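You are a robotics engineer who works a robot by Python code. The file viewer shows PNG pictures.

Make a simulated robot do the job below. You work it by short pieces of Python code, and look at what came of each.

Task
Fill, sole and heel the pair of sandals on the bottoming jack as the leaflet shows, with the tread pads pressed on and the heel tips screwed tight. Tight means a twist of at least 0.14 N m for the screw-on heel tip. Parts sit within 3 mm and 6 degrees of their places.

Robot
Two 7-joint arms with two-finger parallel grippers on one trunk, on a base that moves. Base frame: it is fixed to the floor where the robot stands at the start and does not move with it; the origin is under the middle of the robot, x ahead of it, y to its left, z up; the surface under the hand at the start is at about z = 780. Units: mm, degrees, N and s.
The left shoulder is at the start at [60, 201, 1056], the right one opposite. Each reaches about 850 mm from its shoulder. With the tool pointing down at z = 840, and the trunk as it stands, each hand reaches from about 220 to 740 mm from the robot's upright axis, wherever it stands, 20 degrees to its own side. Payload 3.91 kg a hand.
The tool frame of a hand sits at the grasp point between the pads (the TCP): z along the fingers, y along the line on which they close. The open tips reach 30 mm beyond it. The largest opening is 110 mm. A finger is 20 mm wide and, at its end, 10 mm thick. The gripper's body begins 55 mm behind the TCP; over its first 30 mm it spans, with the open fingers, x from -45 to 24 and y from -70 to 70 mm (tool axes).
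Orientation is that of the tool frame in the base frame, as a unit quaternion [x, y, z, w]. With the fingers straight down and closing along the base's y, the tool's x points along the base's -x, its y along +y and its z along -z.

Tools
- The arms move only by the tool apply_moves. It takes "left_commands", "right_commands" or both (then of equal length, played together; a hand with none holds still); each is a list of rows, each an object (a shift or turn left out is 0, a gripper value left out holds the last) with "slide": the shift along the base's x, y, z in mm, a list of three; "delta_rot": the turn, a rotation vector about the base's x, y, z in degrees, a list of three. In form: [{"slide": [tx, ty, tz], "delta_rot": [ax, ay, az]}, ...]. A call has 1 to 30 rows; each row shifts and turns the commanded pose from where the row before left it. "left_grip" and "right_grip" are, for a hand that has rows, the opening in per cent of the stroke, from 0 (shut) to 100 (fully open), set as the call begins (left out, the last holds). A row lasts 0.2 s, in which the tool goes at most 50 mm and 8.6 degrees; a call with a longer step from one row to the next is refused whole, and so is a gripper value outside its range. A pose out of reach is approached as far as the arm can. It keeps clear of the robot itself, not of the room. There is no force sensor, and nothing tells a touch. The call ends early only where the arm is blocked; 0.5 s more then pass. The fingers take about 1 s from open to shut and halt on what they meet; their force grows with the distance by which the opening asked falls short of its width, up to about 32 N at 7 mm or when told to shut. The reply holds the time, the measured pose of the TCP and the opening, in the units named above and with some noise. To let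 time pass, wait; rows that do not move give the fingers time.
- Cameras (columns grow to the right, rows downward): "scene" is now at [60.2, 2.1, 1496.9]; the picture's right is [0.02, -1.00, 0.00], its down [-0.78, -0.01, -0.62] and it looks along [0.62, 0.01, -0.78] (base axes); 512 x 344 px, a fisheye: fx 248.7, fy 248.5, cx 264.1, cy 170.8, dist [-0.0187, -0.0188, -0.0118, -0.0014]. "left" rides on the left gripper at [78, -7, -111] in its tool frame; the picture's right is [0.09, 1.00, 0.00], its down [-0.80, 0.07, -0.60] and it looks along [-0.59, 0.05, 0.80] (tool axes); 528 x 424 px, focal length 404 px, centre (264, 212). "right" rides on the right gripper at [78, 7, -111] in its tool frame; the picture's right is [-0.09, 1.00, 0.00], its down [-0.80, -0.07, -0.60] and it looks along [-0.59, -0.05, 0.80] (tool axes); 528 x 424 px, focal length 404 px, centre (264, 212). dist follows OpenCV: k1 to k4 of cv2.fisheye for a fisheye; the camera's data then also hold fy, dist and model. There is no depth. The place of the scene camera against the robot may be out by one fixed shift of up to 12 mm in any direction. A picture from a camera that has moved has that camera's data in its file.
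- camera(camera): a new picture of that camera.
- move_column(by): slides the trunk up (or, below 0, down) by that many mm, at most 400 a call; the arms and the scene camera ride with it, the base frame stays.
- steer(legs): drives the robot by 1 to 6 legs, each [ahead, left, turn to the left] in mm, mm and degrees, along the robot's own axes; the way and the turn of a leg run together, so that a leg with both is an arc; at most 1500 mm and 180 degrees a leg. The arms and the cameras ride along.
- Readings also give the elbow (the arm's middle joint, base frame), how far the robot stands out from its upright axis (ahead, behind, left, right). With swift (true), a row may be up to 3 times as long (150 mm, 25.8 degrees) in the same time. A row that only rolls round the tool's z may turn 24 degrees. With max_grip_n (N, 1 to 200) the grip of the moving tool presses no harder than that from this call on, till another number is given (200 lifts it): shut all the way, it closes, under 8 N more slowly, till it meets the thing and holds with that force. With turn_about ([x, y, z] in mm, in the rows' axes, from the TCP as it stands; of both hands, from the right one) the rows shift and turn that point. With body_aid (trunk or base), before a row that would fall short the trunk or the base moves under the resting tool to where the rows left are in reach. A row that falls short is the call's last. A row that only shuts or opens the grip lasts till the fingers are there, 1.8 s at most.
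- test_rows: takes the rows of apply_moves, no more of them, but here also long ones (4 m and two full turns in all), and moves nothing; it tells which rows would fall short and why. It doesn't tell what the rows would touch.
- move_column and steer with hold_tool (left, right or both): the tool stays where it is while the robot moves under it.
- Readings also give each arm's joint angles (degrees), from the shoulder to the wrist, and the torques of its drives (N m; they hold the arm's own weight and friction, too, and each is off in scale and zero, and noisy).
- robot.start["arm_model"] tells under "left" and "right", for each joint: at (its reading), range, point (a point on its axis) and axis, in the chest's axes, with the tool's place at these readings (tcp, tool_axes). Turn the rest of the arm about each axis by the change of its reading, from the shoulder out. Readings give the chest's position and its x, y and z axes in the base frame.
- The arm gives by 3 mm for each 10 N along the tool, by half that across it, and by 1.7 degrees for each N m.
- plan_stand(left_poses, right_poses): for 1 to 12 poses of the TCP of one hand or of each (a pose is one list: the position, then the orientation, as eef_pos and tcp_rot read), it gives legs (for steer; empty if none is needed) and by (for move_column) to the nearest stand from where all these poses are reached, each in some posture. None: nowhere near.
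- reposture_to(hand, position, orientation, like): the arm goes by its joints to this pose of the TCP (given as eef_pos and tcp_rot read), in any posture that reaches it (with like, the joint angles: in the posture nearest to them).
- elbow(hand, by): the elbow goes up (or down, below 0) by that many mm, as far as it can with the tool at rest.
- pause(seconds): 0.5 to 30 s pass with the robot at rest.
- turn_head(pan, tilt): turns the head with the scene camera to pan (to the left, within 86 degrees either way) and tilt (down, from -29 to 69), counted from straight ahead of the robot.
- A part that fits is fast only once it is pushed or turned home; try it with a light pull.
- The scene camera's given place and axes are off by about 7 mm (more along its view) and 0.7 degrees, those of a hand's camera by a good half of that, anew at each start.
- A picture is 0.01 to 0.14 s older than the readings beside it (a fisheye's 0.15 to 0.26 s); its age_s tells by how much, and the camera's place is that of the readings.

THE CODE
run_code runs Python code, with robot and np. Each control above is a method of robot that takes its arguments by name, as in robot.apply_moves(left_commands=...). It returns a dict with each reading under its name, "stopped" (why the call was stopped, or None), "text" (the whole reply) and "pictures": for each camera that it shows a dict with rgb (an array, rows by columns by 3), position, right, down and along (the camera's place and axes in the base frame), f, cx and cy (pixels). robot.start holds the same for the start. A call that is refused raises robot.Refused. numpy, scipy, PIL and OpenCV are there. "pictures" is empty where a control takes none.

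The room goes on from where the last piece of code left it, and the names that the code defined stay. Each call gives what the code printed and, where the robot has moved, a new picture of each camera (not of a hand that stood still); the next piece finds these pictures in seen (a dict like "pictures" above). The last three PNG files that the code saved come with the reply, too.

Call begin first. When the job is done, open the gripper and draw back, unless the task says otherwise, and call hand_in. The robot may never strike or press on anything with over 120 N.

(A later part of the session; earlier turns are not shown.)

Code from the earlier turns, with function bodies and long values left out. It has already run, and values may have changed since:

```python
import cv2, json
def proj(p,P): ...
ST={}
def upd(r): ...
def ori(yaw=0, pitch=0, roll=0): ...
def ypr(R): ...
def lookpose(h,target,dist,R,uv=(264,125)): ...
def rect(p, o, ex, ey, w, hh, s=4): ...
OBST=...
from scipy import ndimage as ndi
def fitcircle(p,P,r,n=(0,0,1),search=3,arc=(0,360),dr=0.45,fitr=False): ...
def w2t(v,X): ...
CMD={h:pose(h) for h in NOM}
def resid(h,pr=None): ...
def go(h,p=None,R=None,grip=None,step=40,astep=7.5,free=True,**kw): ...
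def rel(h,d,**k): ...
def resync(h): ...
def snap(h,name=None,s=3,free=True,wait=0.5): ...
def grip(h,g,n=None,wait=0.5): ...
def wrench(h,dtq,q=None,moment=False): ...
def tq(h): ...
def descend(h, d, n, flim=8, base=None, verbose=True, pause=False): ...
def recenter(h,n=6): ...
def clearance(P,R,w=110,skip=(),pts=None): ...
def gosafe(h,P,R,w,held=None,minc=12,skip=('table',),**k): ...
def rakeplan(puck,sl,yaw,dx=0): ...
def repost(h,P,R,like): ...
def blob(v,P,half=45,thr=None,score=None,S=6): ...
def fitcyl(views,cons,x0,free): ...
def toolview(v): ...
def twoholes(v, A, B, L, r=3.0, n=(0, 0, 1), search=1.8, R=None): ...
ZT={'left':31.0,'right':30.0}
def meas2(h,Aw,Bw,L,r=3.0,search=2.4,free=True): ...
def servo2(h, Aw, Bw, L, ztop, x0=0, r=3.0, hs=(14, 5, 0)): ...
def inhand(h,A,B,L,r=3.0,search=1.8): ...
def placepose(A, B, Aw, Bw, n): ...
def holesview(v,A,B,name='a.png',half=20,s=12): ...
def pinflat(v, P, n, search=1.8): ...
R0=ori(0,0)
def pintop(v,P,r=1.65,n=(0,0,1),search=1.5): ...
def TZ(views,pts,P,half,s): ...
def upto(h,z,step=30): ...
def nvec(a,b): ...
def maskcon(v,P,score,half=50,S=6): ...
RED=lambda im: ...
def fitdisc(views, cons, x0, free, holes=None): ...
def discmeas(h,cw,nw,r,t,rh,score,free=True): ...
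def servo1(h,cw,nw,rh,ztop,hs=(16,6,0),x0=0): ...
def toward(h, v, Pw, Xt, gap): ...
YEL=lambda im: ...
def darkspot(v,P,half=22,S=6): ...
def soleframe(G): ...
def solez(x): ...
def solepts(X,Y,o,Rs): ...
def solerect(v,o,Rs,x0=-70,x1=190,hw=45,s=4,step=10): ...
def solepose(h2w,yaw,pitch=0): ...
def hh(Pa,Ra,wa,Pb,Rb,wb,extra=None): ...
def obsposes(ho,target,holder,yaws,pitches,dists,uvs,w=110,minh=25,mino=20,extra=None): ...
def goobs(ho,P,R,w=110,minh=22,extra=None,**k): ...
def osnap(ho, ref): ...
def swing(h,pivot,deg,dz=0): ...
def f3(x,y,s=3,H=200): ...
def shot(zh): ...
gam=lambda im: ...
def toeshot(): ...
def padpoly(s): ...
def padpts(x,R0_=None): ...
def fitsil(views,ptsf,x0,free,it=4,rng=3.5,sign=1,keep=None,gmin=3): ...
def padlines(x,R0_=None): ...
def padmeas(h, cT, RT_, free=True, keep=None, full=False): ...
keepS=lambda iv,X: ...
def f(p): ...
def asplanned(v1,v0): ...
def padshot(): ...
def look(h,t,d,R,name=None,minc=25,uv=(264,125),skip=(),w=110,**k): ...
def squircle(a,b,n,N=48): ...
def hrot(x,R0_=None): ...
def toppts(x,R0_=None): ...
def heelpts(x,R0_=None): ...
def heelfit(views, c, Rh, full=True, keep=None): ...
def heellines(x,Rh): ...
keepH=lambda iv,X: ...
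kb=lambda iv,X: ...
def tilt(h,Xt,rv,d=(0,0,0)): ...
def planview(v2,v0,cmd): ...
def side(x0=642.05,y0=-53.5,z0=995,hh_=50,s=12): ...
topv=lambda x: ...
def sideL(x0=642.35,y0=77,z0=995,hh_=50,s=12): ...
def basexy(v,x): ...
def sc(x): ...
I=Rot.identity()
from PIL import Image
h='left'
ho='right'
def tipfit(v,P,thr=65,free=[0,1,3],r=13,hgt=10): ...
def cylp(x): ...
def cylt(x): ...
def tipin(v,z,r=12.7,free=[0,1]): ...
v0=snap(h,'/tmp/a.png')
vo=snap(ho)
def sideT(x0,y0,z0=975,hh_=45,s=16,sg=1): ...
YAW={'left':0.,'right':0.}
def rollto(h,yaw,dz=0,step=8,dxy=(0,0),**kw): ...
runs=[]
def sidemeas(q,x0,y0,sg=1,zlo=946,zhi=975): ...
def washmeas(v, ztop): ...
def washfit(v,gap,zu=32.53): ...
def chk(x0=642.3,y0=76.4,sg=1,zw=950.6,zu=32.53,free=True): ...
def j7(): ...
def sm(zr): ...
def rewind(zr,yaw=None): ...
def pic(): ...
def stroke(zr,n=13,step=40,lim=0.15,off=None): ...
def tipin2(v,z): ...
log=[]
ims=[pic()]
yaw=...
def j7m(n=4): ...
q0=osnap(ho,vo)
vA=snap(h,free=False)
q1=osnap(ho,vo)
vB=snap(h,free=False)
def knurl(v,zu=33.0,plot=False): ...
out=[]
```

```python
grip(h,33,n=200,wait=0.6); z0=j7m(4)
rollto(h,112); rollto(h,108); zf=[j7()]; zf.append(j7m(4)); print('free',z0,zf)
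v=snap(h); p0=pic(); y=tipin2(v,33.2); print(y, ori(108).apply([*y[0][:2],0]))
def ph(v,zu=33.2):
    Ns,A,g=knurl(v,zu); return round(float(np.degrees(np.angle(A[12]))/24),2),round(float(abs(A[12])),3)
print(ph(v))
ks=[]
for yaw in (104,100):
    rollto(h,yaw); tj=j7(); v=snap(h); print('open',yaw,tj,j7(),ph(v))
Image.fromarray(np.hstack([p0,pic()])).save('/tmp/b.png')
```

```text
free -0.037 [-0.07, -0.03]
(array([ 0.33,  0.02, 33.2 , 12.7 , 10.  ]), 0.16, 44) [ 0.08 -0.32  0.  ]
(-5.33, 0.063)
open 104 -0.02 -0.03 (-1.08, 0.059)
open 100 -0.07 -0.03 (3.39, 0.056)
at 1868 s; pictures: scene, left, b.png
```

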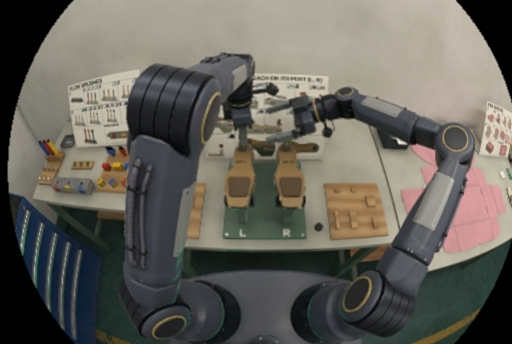

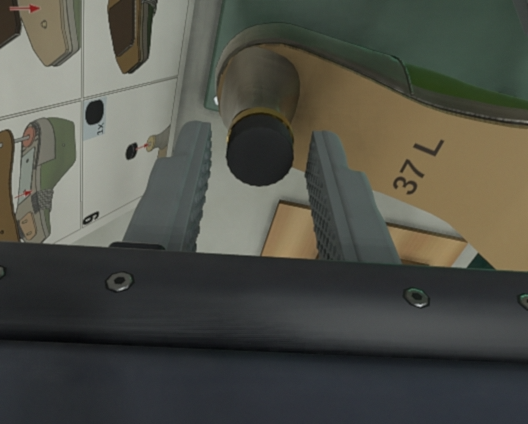

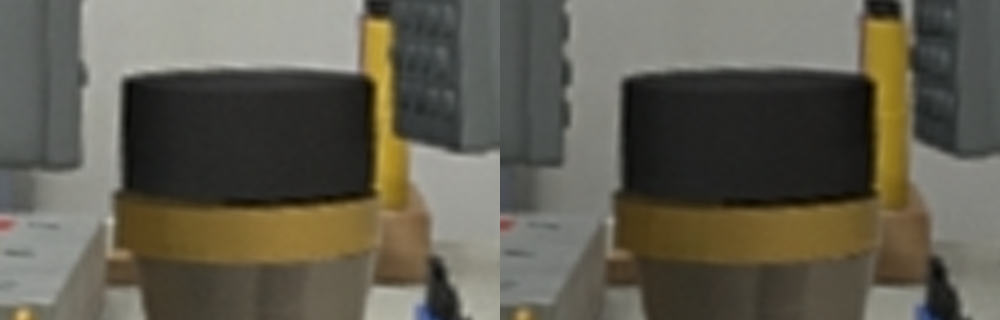

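```python
print(grip(h,0,n=7,wait=0.8),grip(h,0,n=200)); v=snap(h,free=False); print(ph(v),j7())
for i in range(10):
    rollto(h,YAW[h]-2); tj=j7(); v=snap(h,free=False); print(YAW[h],tj,j7(),ph(v),resid(h)[5].round(2),ST[h+'_gripper_width'])
    if max(tj,j7())<-0.33: break
Image.fromarray(pic()).save('/tmp/b.png')
```

```text
25.3 24.9
(3.96, 0.046) -0.05
98 -0.27 -0.25 (5.17, 0.055) 0.33 24.9
96 -0.23 -0.15 (6.93, 0.069) 0.33 25.0
94 -0.22 -0.21 (-7.02, 0.073) 0.42 24.9
92 -0.24 -0.19 (-5.32, 0.065) 0.51 24.6
90 -0.24 -0.25 (-3.94, 0.054) 0.76 24.5
88 -0.26 -0.26 (-2.06, 0.041) 0.54 24.5
86 -0.31 -0.28 (1.91, 0.033) 0.57 24.5
84 -0.3 -0.29 (4.3, 0.062) 0.37 24.2
Traceback (most recent call last):
  File "code267", line 3, in <module>
    rollto(h,YAW[h]-2); tj=j7(); v=snap(h,free=False); print(YAW[h],tj,j7(),ph(v),resid(h)[5].round(2),ST[h+'_gripper_width'])
                                                                            ~~^^^
  File "code266", line 5, in ph
    Ns,A,g=knurl(v,zu); return round(float(np.degrees(np.angle(A[12]))/24),2),round(float(abs(A[12])),3)
           ~~~~~^^^^^^
  File "code265", line 2, in knurl
    tv=toolview(v); y=fitsil([tv],cylt,[0.0,0,zu,12.7,10],[0,1],sign=1,gmin=1.5,keep=lambda iv,X:X[0]<-4)[0]
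                      ~~~~~~^^^^^^^^^^^^^^^^^^^^^^^^^^^^^^^^^^^^^^^^^^^^^^^^^^^^^^^^^^^^^^^^^^^^^^^^^^^^^
  File "code181", line 26, in fitsil
    obs=np.array(obs); I=obs[:,:3].astype(int)
                         ~~~^^^^^^
IndexError: too many indices for array: array is 1-dimensional, but 2 were indexed
at 1882 s; pictures: scene, left
```

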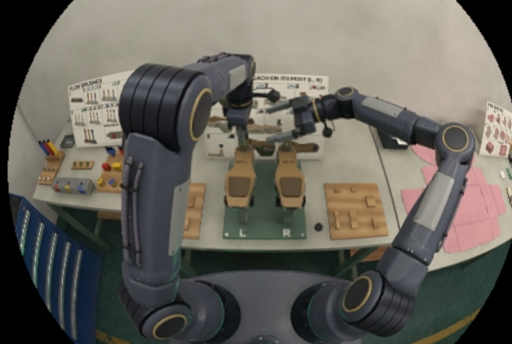

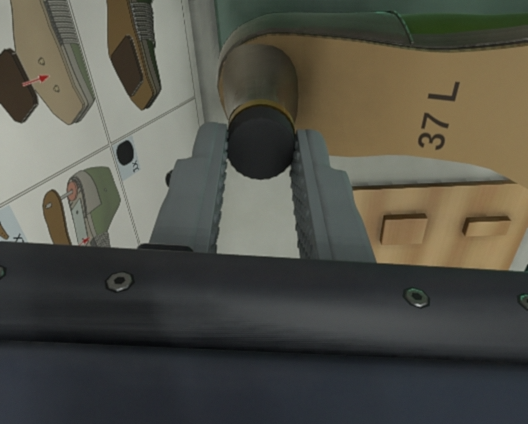

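```python
p0=pic(); print(resid(h),j7()); t1=tq(h); vS=snap(h,free=False)
grip(h,33,n=200,wait=0.8); p1=pic(); print(resid(h),j7(),wrench(h,t1-tq(h))); v=snap(h,'/tmp/a.png'); y=tipin2(v,33.2); print(y,ph(v),YAW[h])
Image.fromarray(np.hstack([p0,p1])).save('/tmp/b.png')
```

```text
[ 0.41 -1.82  3.06  0.22 -0.14  0.65] -0.31
[-0.99 -0.43  4.46  0.22 -0.14  0.16] -0.03 [ 3.97 -0.82 -1.85]
(array([ 0.48, -0.29, 33.2 , 12.7 , 10.  ]), 0.11, 44) (6.02, 0.066) 82
at 1885 s; pictures: scene, left, a.png, b.png
```

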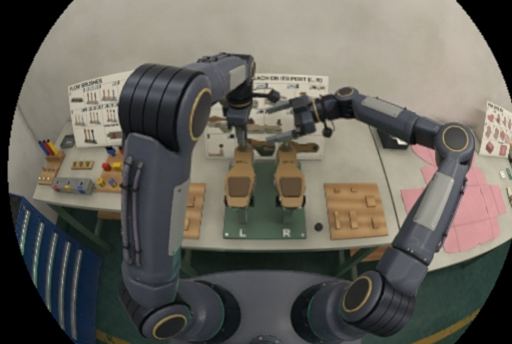

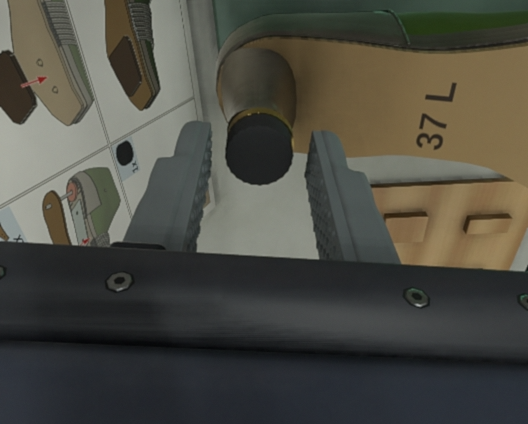

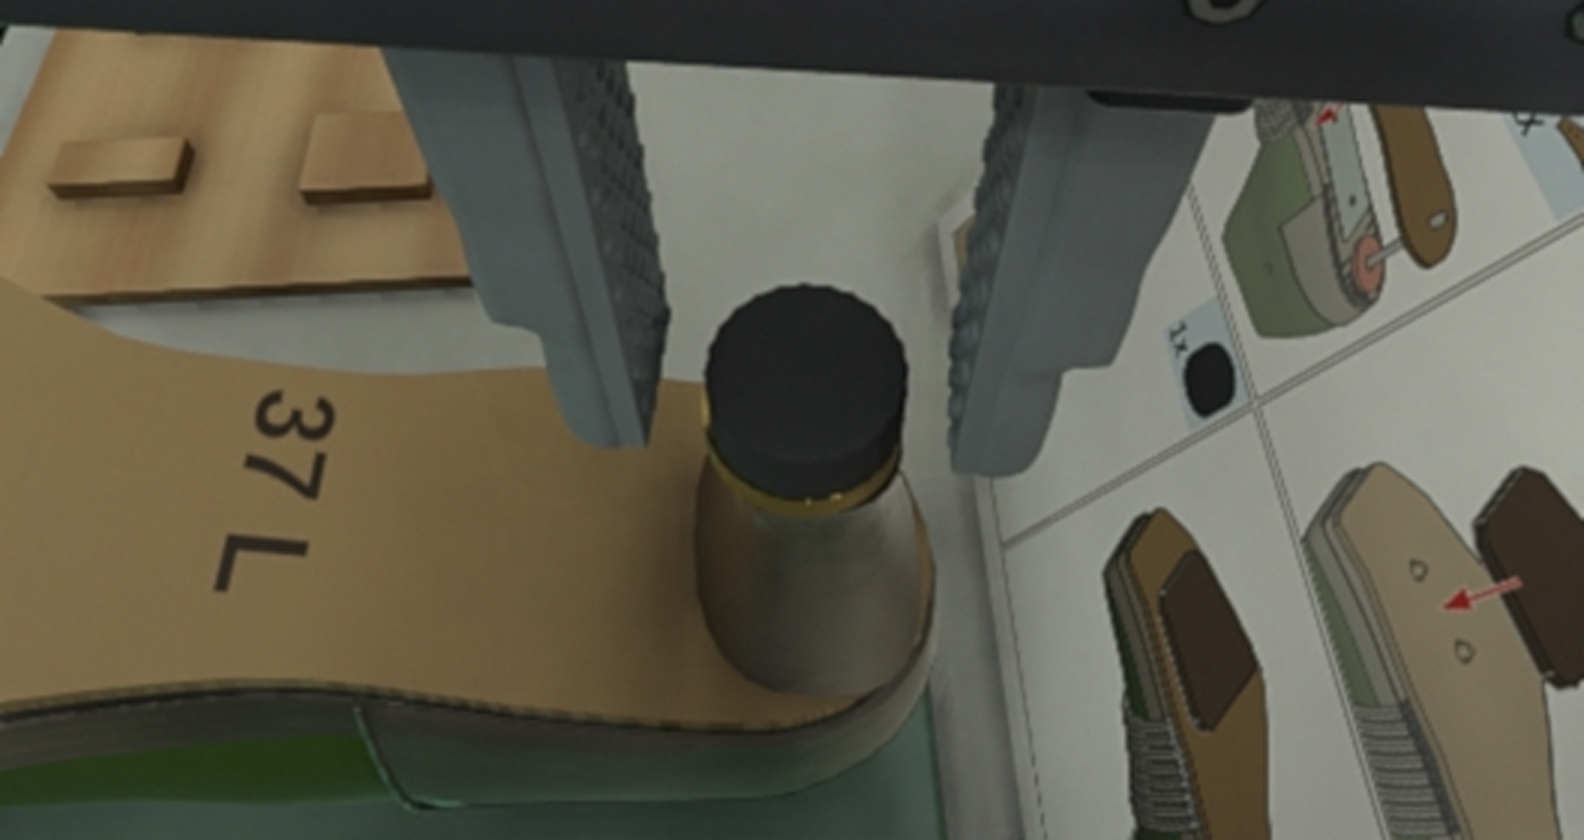

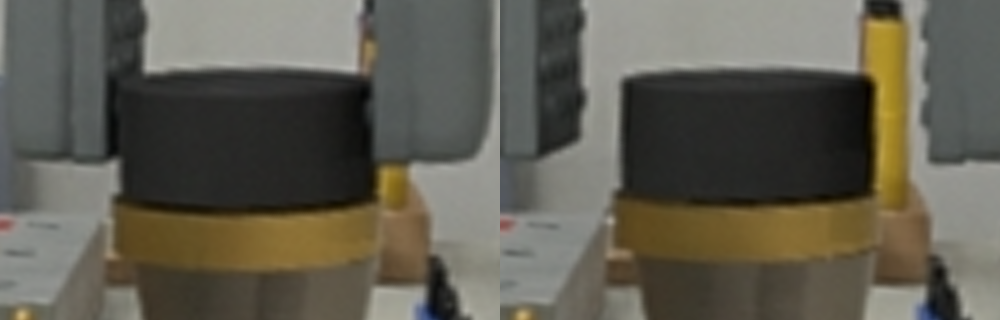

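```python
rel(h,[0,0,16]); rollto(h,0); resync(h); v=snap(h,'/tmp/a.png'); vLend=v
p1=pic(); Image.fromarray(p1).save('/tmp/b.png')
xx=fitsil([v],lambda y:heelpts(y,I),np.array([642.2,76.5,946.4,0.5,0,0]),[0,1,3],sign=0,rng=3,keep=lambda iv,X:X[2]<915 and X[0]<642-3,gmin=1.5); print(xx)
print(fitsil([v0],lambda y:heelpts(y,I),np.array([642.2,76.5,946.4,0.5,0,0]),[0,1,3],sign=0,rng=3,keep=lambda iv,X:X[2]<915 and X[0]<642-3,gmin=1.5))
print(CMD[h][0],ypr(CMD[h][1]))
```

```text
off target left [-0.58 -0.48  4.36  0.22 -0.14  0.16]
(array([641.67,  76.57, 946.4 ,   0.47,   0.  ,   0.  ]), 0.11, 24)
(array([642.15,  76.58, 946.4 ,   0.07,   0.  ,   0.  ]), 0.17, 40)
[ 640.9    76.82 1001.9 ] [ 0.2  -0.09  0.13]
at 1888 s; pictures: scene, left, a.png, b.png
```

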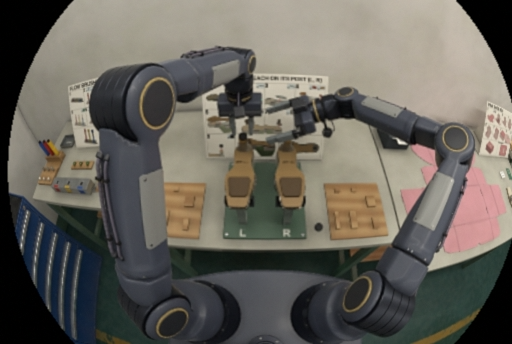

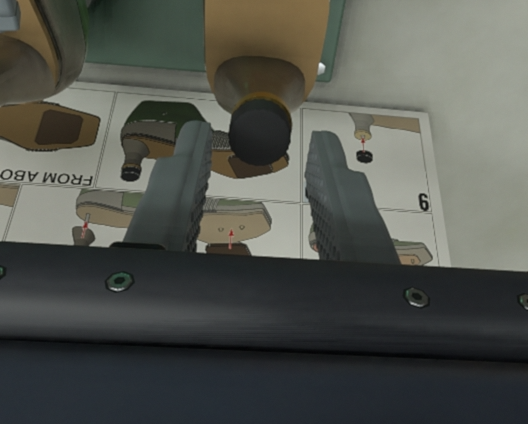

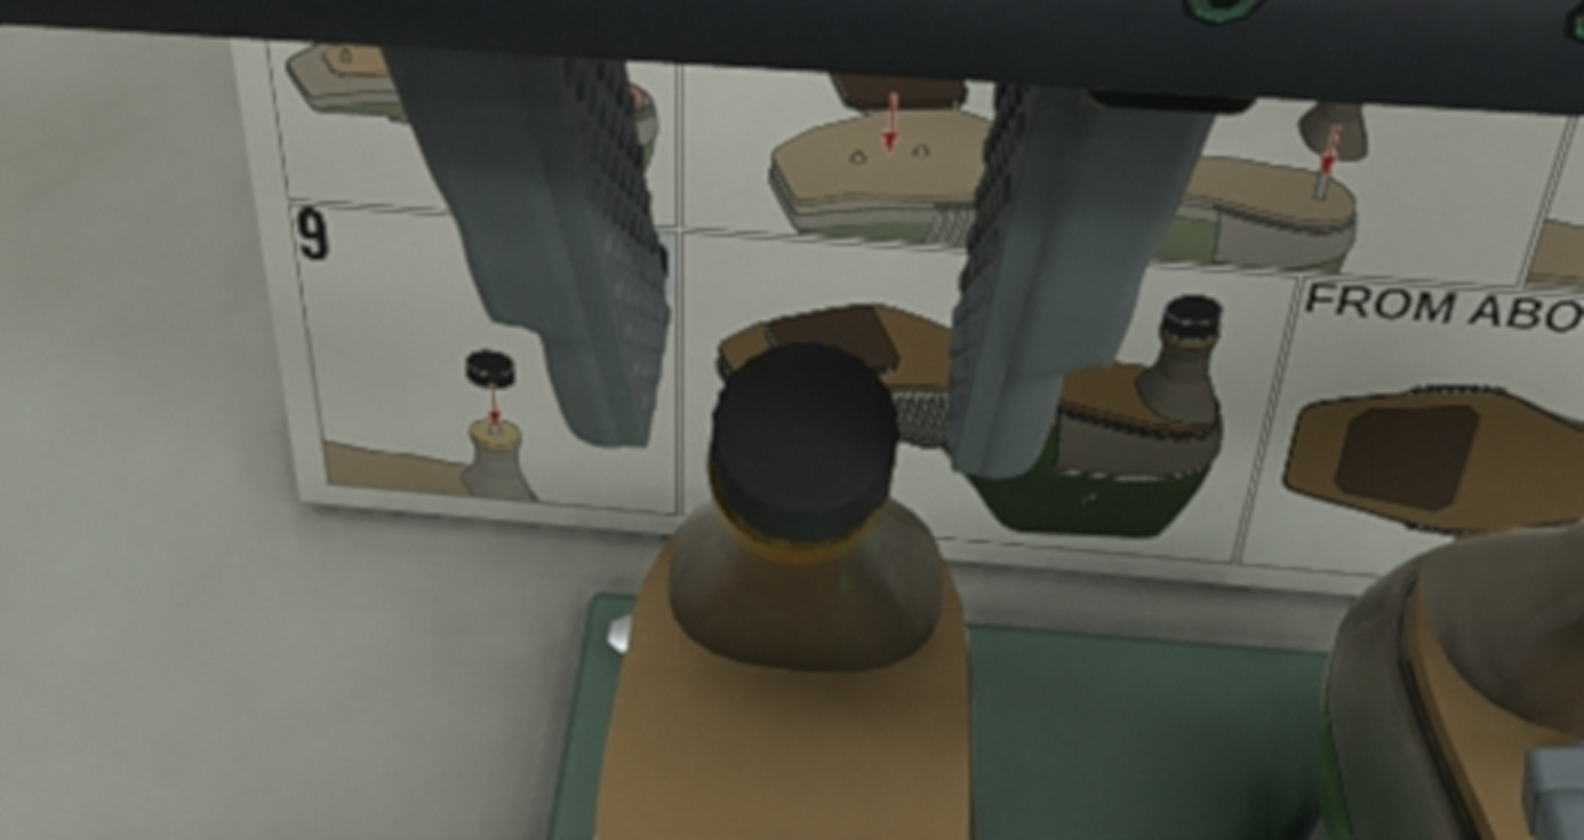

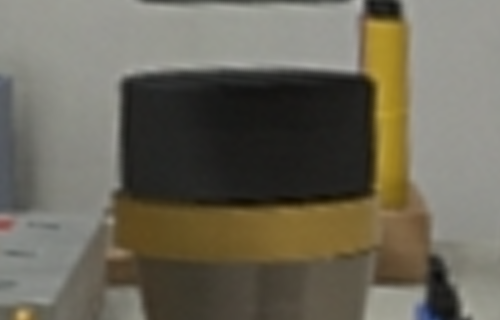

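```python
OBST['boltL']=(622,662,52,102,880,962)
print(goobs('right',np.array([610,-160,1060.]),ori(90,45)))
gosafe('left',np.array([630,110,1060.]),R0,37,minc=8)
print(goobs('left',np.array([610,160,1060.]),ori(-90,45),grip=100))
h='right'; ho='left'; Rg=ori(90)
gosafe(h,np.array([500,-190,1020.]),Rg,110,grip=36)
gosafe(h,np.array([432,-178,1000.]),Rg,42)
print(gosafe(h,np.array([430,-174,880.]),Rg,42)); va=snap(h,'/tmp/a.png'); print(ST['right_joint angles'])
```

```text
39.6
172.1
((32.0, 'lastR'), (99, ''))
[10.6, 26.0, 19.0, 131.0, -49.5, 37.8, -39.9]
at 1898 s; pictures: scene, right, left, a.png
```

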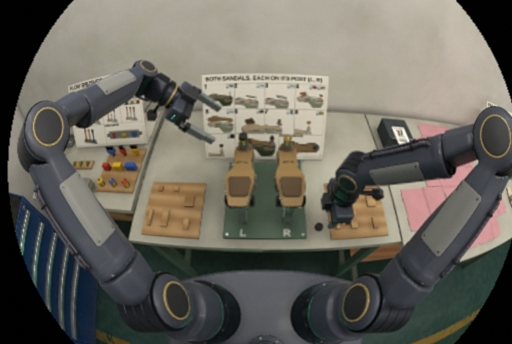

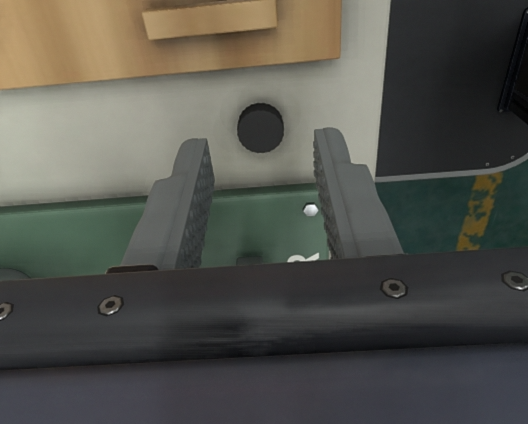

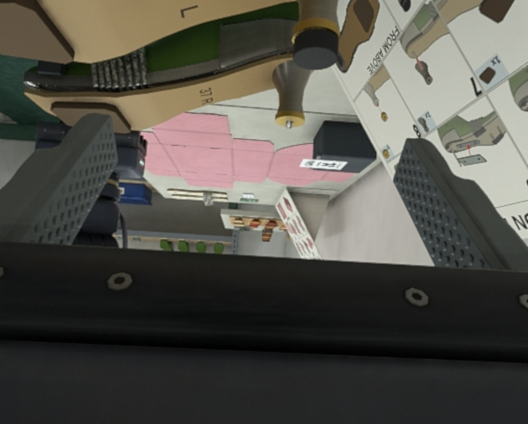

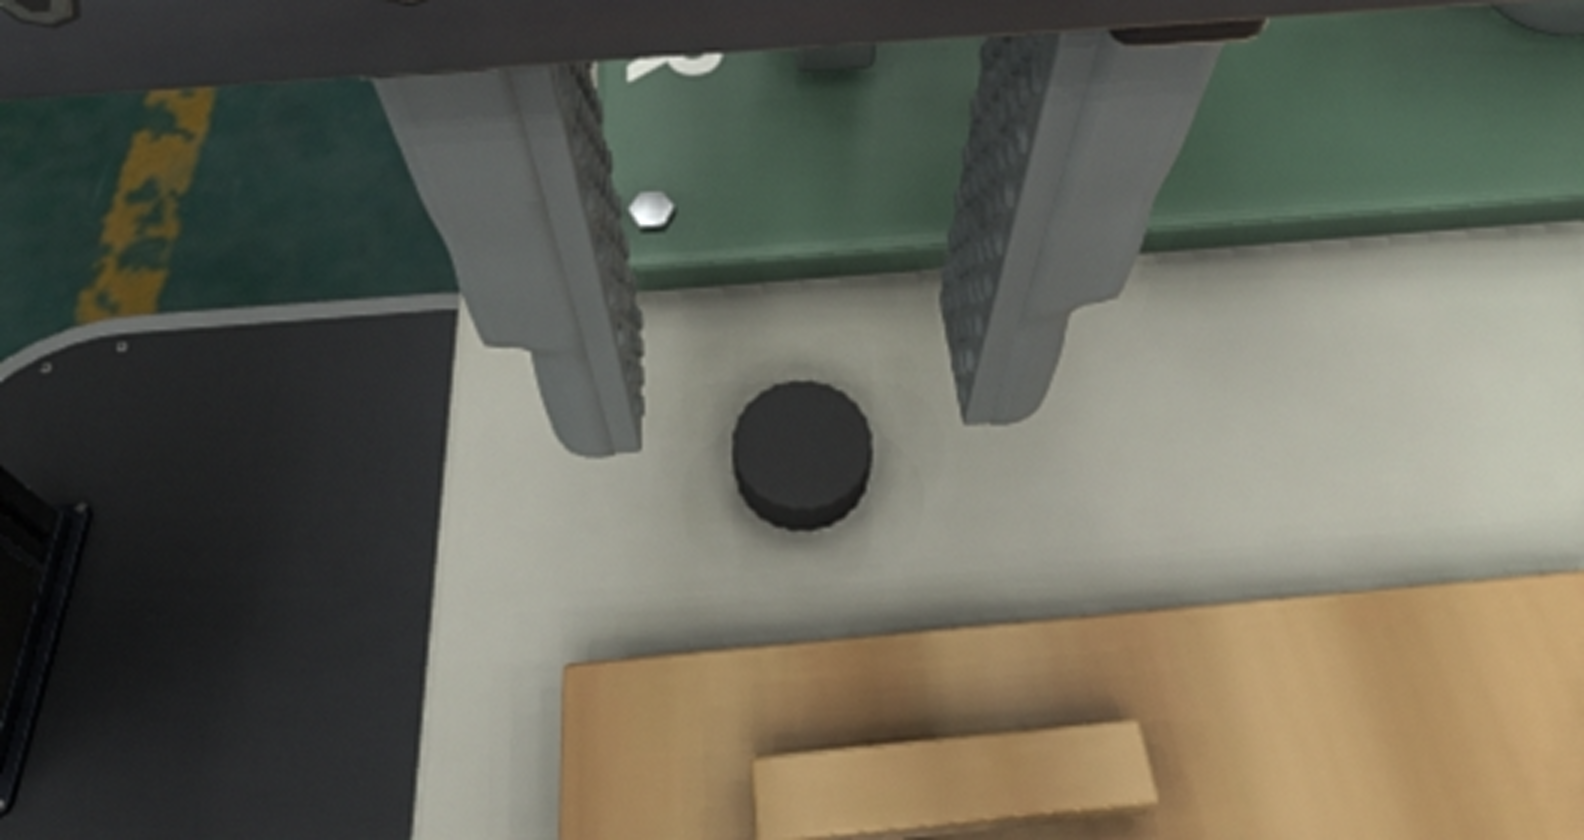

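```python
x,e=tipfit(va,[430,-156,780.3],thr=95); print(x,e)
y=fitsil([va],cylp,x,[0,1,3],sign=1,gmin=1.5); print(y); recenter(h)
Pt=toward(h,va,y[0][:3],np.array([0,0,ZT[h]+1.5]),0); print(Pt)
print(gosafe(h,Pt+[0,0,22],Rg,42,minc=10,step=20)); vb=snap(h,'/tmp/a.png'); y=fitsil([vb],cylp,y[0],[0,1,3],sign=1,gmin=1.5); print(y,w2t(vb,y[0][:3]))
```

```text
[ 432.41 -154.92  780.3    13.02   10.  ] 0.1437479920235476
(array([ 432.5 , -154.83,  780.3 ,   12.7 ,   10.  ]), 0.1, 64)
[ 433.15 -155.65  811.68]
((13.6, 'lastR'), (99, ''))
(array([ 432.95, -154.67,  780.3 ,   12.73,   10.  ]), 0.18, 66) [-0.81  0.08 53.36]
at 1900 s; pictures: scene, right, a.png
```

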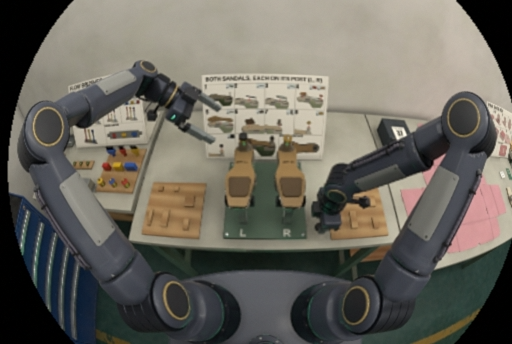

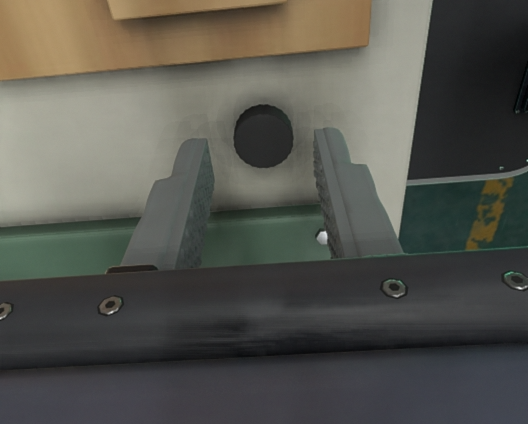

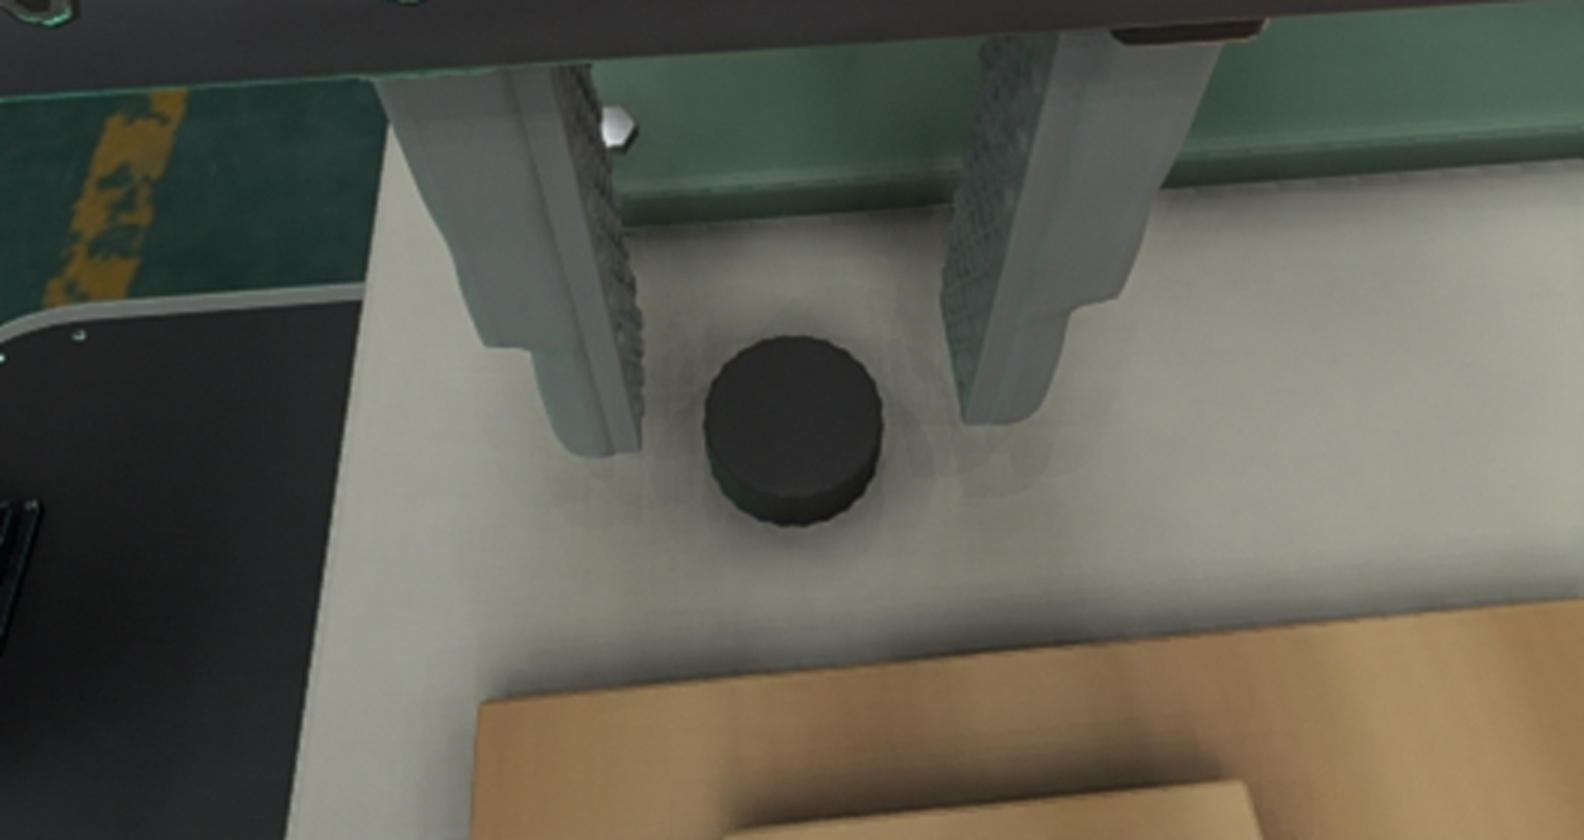

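```python
Pt=toward(h,vb,y[0][:3],np.array([0,-0.3,ZT[h]+1.5]),0); print(Pt)
gosafe(h,Pt+[0,0,4],Rg,42,minc=10,step=6); vc=snap(h); y=fitsil([vc],cylp,y[0],[0,1,3],sign=1,gmin=1.5); print(y,w2t(vc,y[0][:3]),vc['res'])
descend(h,[0,0,-1],4,flim=3.5); vd=snap(h,'/tmp/a.png'); y=fitsil([vd],cylp,y[0],[0,1,3],sign=1,gmin=1.5); print(y,w2t(vd,y[0][:3]),vd['res'])
```

```text
[ 432.77 -154.84  811.82]
(array([ 432.72, -154.45,  780.3 ,   12.78,   10.  ]), 0.17, 68) [ 0.18 -0.26 35.37] [-0.51  0.78 -0.33  0.36  0.13  0.25]
[ 432.77 -154.84  814.82] res [-0.67  1.08 -0.12] F [-0.4 -0.3  2.3]
[ 432.77 -154.84  813.82] res [ 0.05  1.02 -0.42] F [-0.6 -0.1  1.4]
[ 432.77 -154.84  812.82] res [-0.41  0.66  0.78] F [-0.1  0.3  1.2]
[ 432.77 -154.84  811.82] res [ 1.41 -0.47  1.18] F [-0.1 -0.2  2.9]
(array([ 432.61, -155.12,  780.3 ,   12.74,   10.  ]), 0.17, 68) [ 0.67  0.34 31.39] [ 0.36  0.38 -0.29  0.41 -0.01  0.24]
at 1904 s; pictures: scene, right, a.png
```

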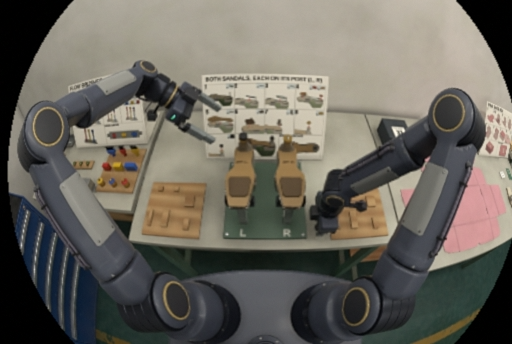

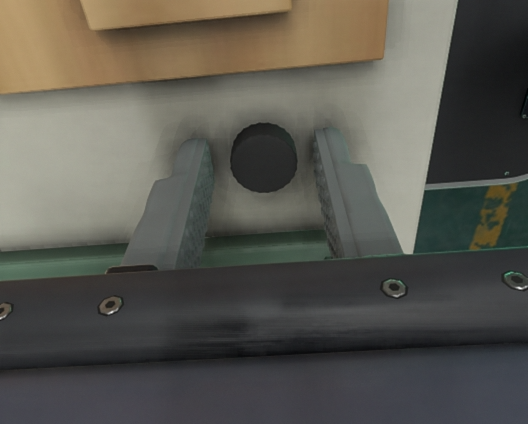

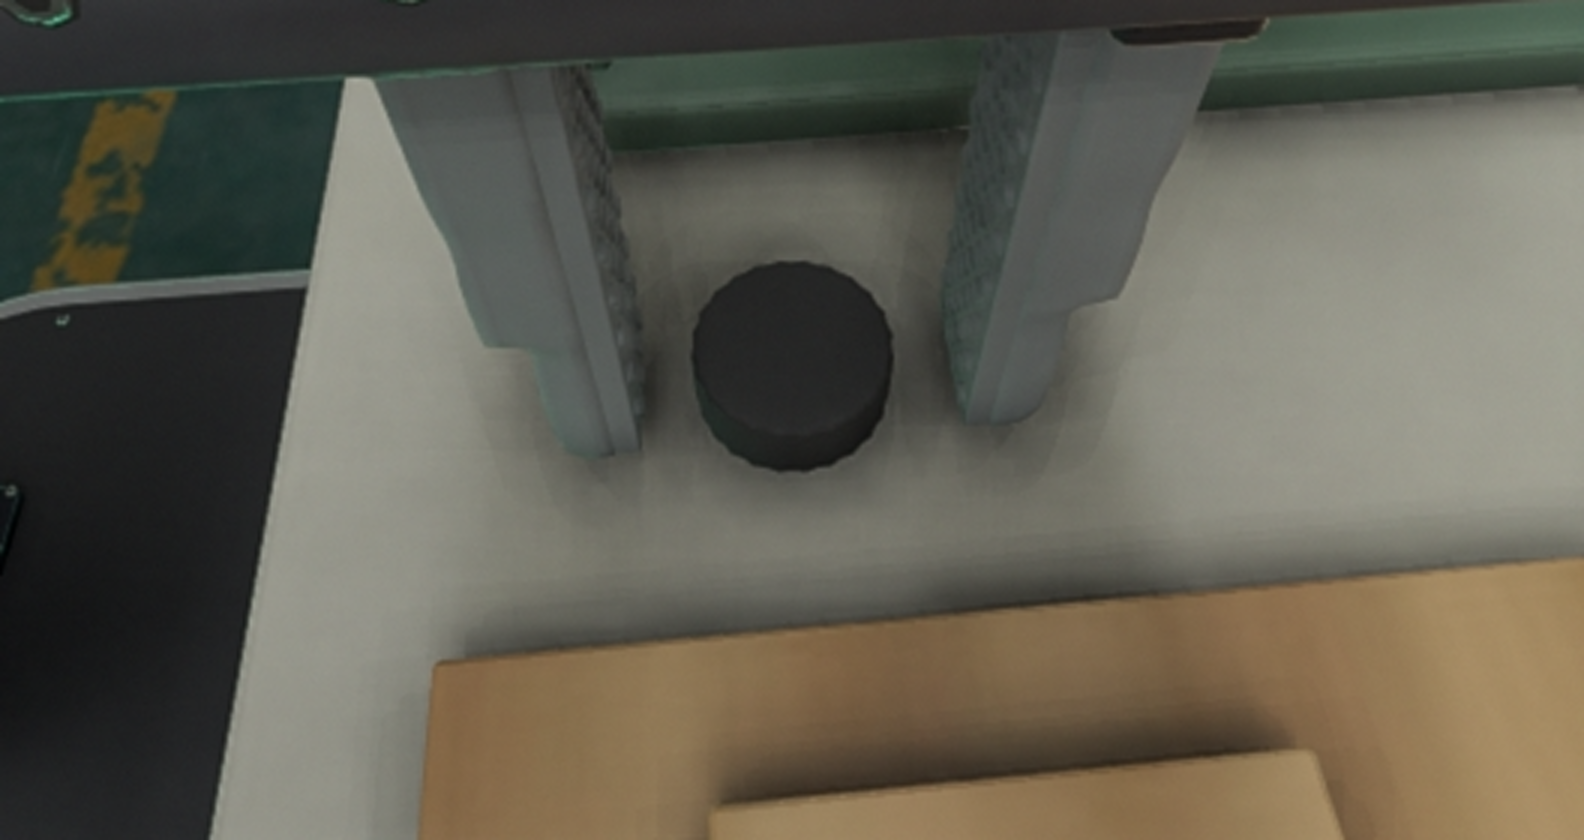

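```python
rel(h,[0.2,-0.35,0]); vd=snap(h); y=fitsil([vd],cylp,y[0],[0,1,3],sign=1,gmin=1.5); cT=w2t(vd,y[0][:3]); print(cT)
print(grip(h,0,n=7,wait=0.8)); print(grip(h,0,n=15)); ve=snap(h,free=False)
rel(h,[0,0,6]); rel(h,[0,-10,50]); vf=snap(h,'/tmp/a.png'); print(ST[h+'_gripper_width'])
print(tipin(vd,cT[2]),tipin(ve,cT[2]),tipin(vf,cT[2]),tipin(vf,cT[2],free=[0,1,4]))
```

```text
[ 0.66  0.35 31.41]
25.5
25.0
25.0
(array([ 0.63,  0.35, 31.41, 12.7 , 10.  ]), 0.17, 42) (array([ 0.13, -0.28, 31.41, 12.7 , 10.  ]), 0.16, 40) (array([ 0.11, -0.31, 31.41, 12.7 , 10.  ]), 0.16, 42) (array([ 0.15, -0.3 , 31.41, 12.7 , 10.16]), 0.15, 42)
at 1911 s; pictures: scene, right, a.png
```

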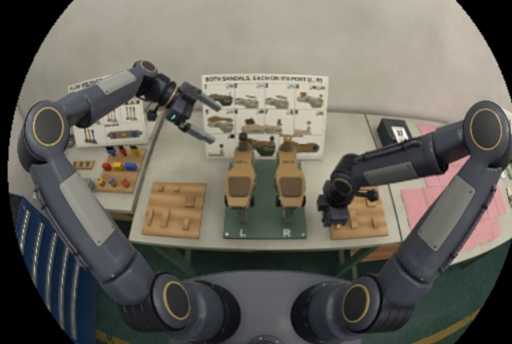

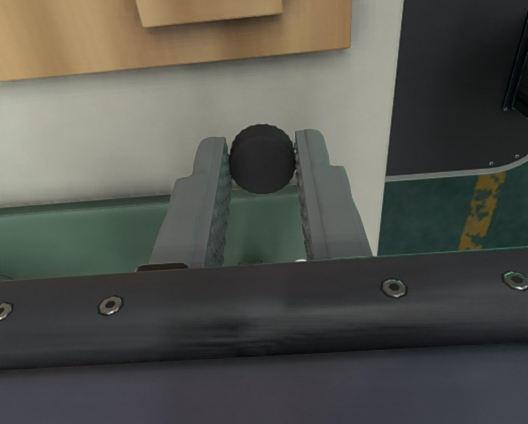

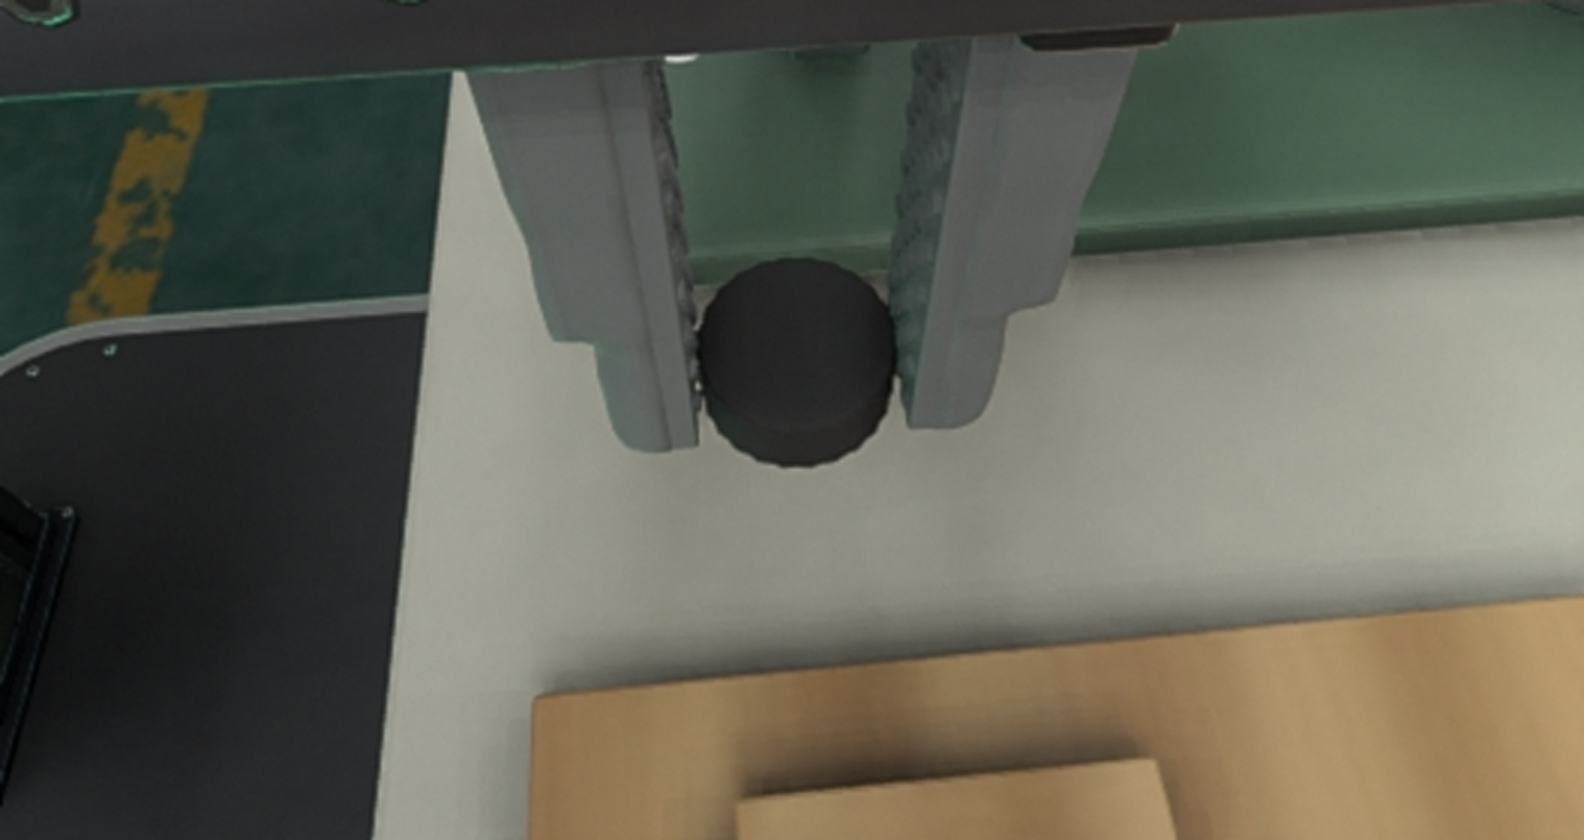

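```python
cu=np.array([0.12,-0.3,31.41])
gosafe(h,np.array([440,-180,1020.]),Rg,26)
gosafe(h,np.array([620,-120,1035.]),R0,26)
Pp=np.array([642.7,-53.6,956.9])-R0.apply(cu)
gosafe(h,Pp+[28,0,25],R0,26); gosafe(h,Pp+[24,0,3],R0,26,minc=2); v0=snap(h,'/tmp/a.png'); print(tipin(v0,31.41), ST['right_joint angles'])
rb=fitcircle(v0,[642.7,-53.6,956.9],2.1,search=2,dr=0.35); rw=fitcircle(v0,[642.7,-53.6,951.3],13.4,search=2,fitr=True); print(rb,rw)
xH=np.array([*rb[0][:2],946.4,0.5,0,0]); b0=basexy(v0,xH); print(b0)
a=rect(v0,(rb[0][0]+16,rb[0][1]+16,956.9),(0,-1,0),(-1,0,0),32,32,25).copy()
cv2.circle(a,(400,400),int(2.1*25),(255,0,0),1); Image.fromarray(a).save('/tmp/b.png')
Ro=ori(-90,66); Po=lookpose(ho,np.array([642.7,-53.6,965]),232,Ro,(240,100)); print(Po,clearance(Po,Ro,110))
Pb=np.array([642.7,-53.6,983.])
print([(yaw,hh(Pb,ori(yaw),45,Po,Ro,110)) for yaw in range(-180,181,30)])
for d in (185,-145): print(robot.test_rows(right_commands=[{'delta_rot':[0,0,d/4]}]*4)['text'])
```

```text
(array([ 0.3 , -0.33, 31.41, 12.7 , 10.  ]), 0.15, 42) [-12.1, 49.8, 13.7, 67.0, -30.4, 74.4, 32.8]
(array([643.14, -53.64, 956.9 ]), 2.1, np.float64(7.478233148839716)) (array([643.64, -53.65, 951.3 ]), np.float64(13.47489474522672), np.float64(8.238395141672765))
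(array([643.26, -53.67, 946.4 ,   0.5 ,   0.  ,   0.  ]), 0.12, 38)
[ 655.71   45.43 1003.01] (36.3, 'boltL')
[(-180, 42.1), (-150, 42.2), (-120, 41.6), (-90, 45.5), (-60, 52.1), (-30, 52.0), (0, 42.1), (30, 42.2), (60, 41.6), (90, 52.7), (120, 52.1), (150, 51.9), (180, 42.1)]
every row is in reach
every row is in reach
at 1918 s; pictures: scene, right, a.png, b.png
```

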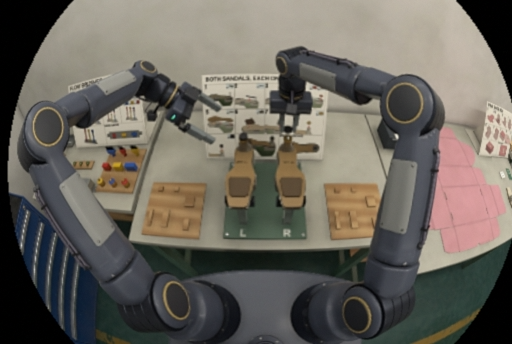

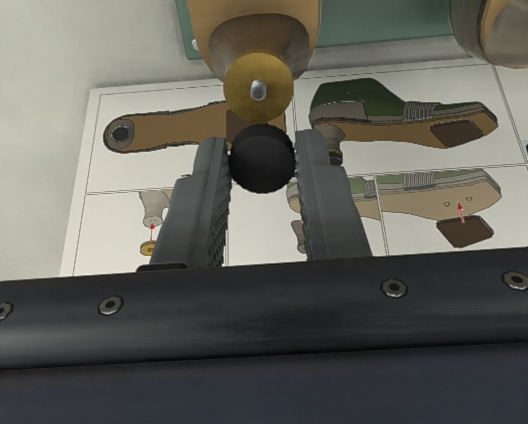

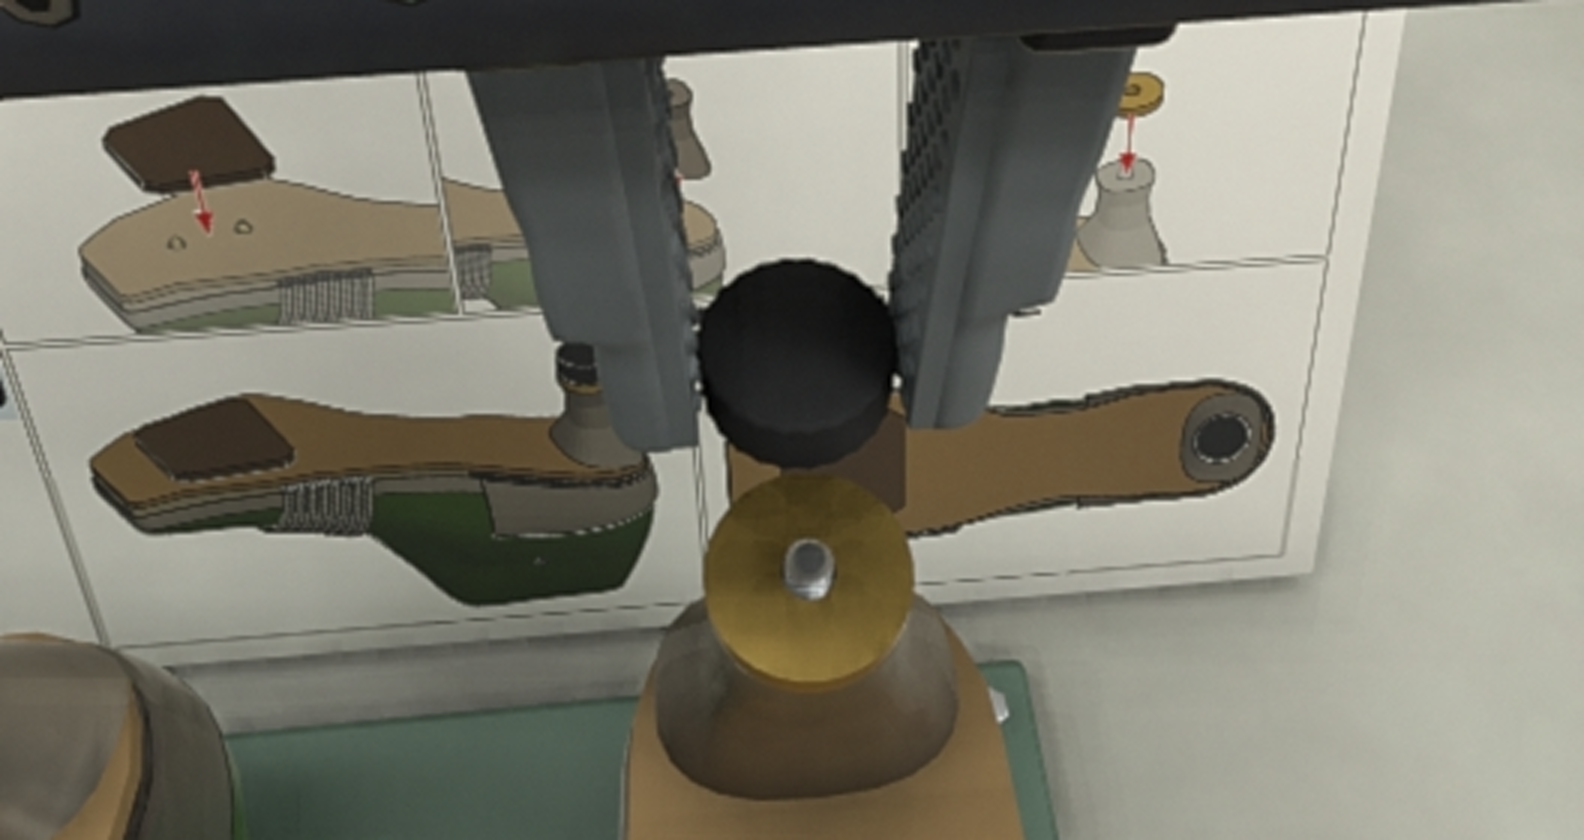

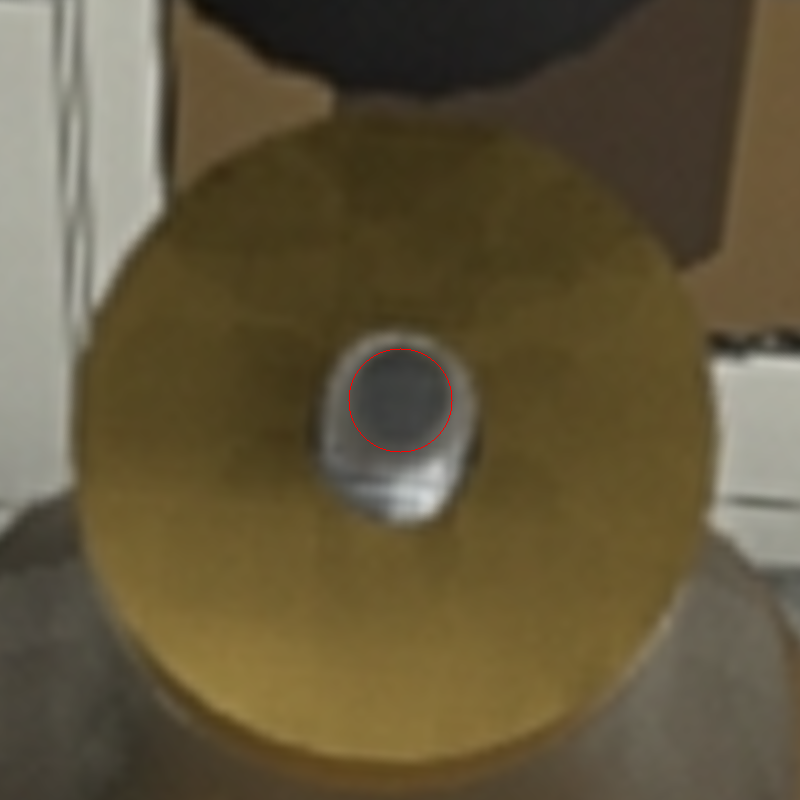

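```python
print(goobs(ho,Po,Ro)); vo=snap(ho)
btv=np.array([643.14,-53.64,956.9]); P1=toward(h,v0,btv,cu,0); print(P1)
go(h,P1+[0,0,6]); go(h,P1+[0,0,5]); v1=snap(h,'/tmp/a.png'); YAW[h]=0.
b1=basexy(planview(v1,v0,(P1+[0,0,5],R0)),b0[0]); print(b1, b1[0][:2]-b0[0][:2])
SC=dict(x0=642.7,y0=-53.6,sg=-1,off=None,ya=180,yb=-135)
a,q=sideT(642.7,-53.6,sg=-1); Image.fromarray(a).save('/tmp/b.png'); print(sidemeas(q,642.7,-53.6,-1,zlo=958))
```

```text
42.0
[642.97 -52.74 988.83]
(array([643.43, -53.65, 946.4 ,   0.5 ,   0.  ,   0.  ]), 0.12, 26) [0.16 0.02]
[642.75 961.5   25.2 ]
at 1921 s; pictures: scene, right, left, a.png, b.png
```

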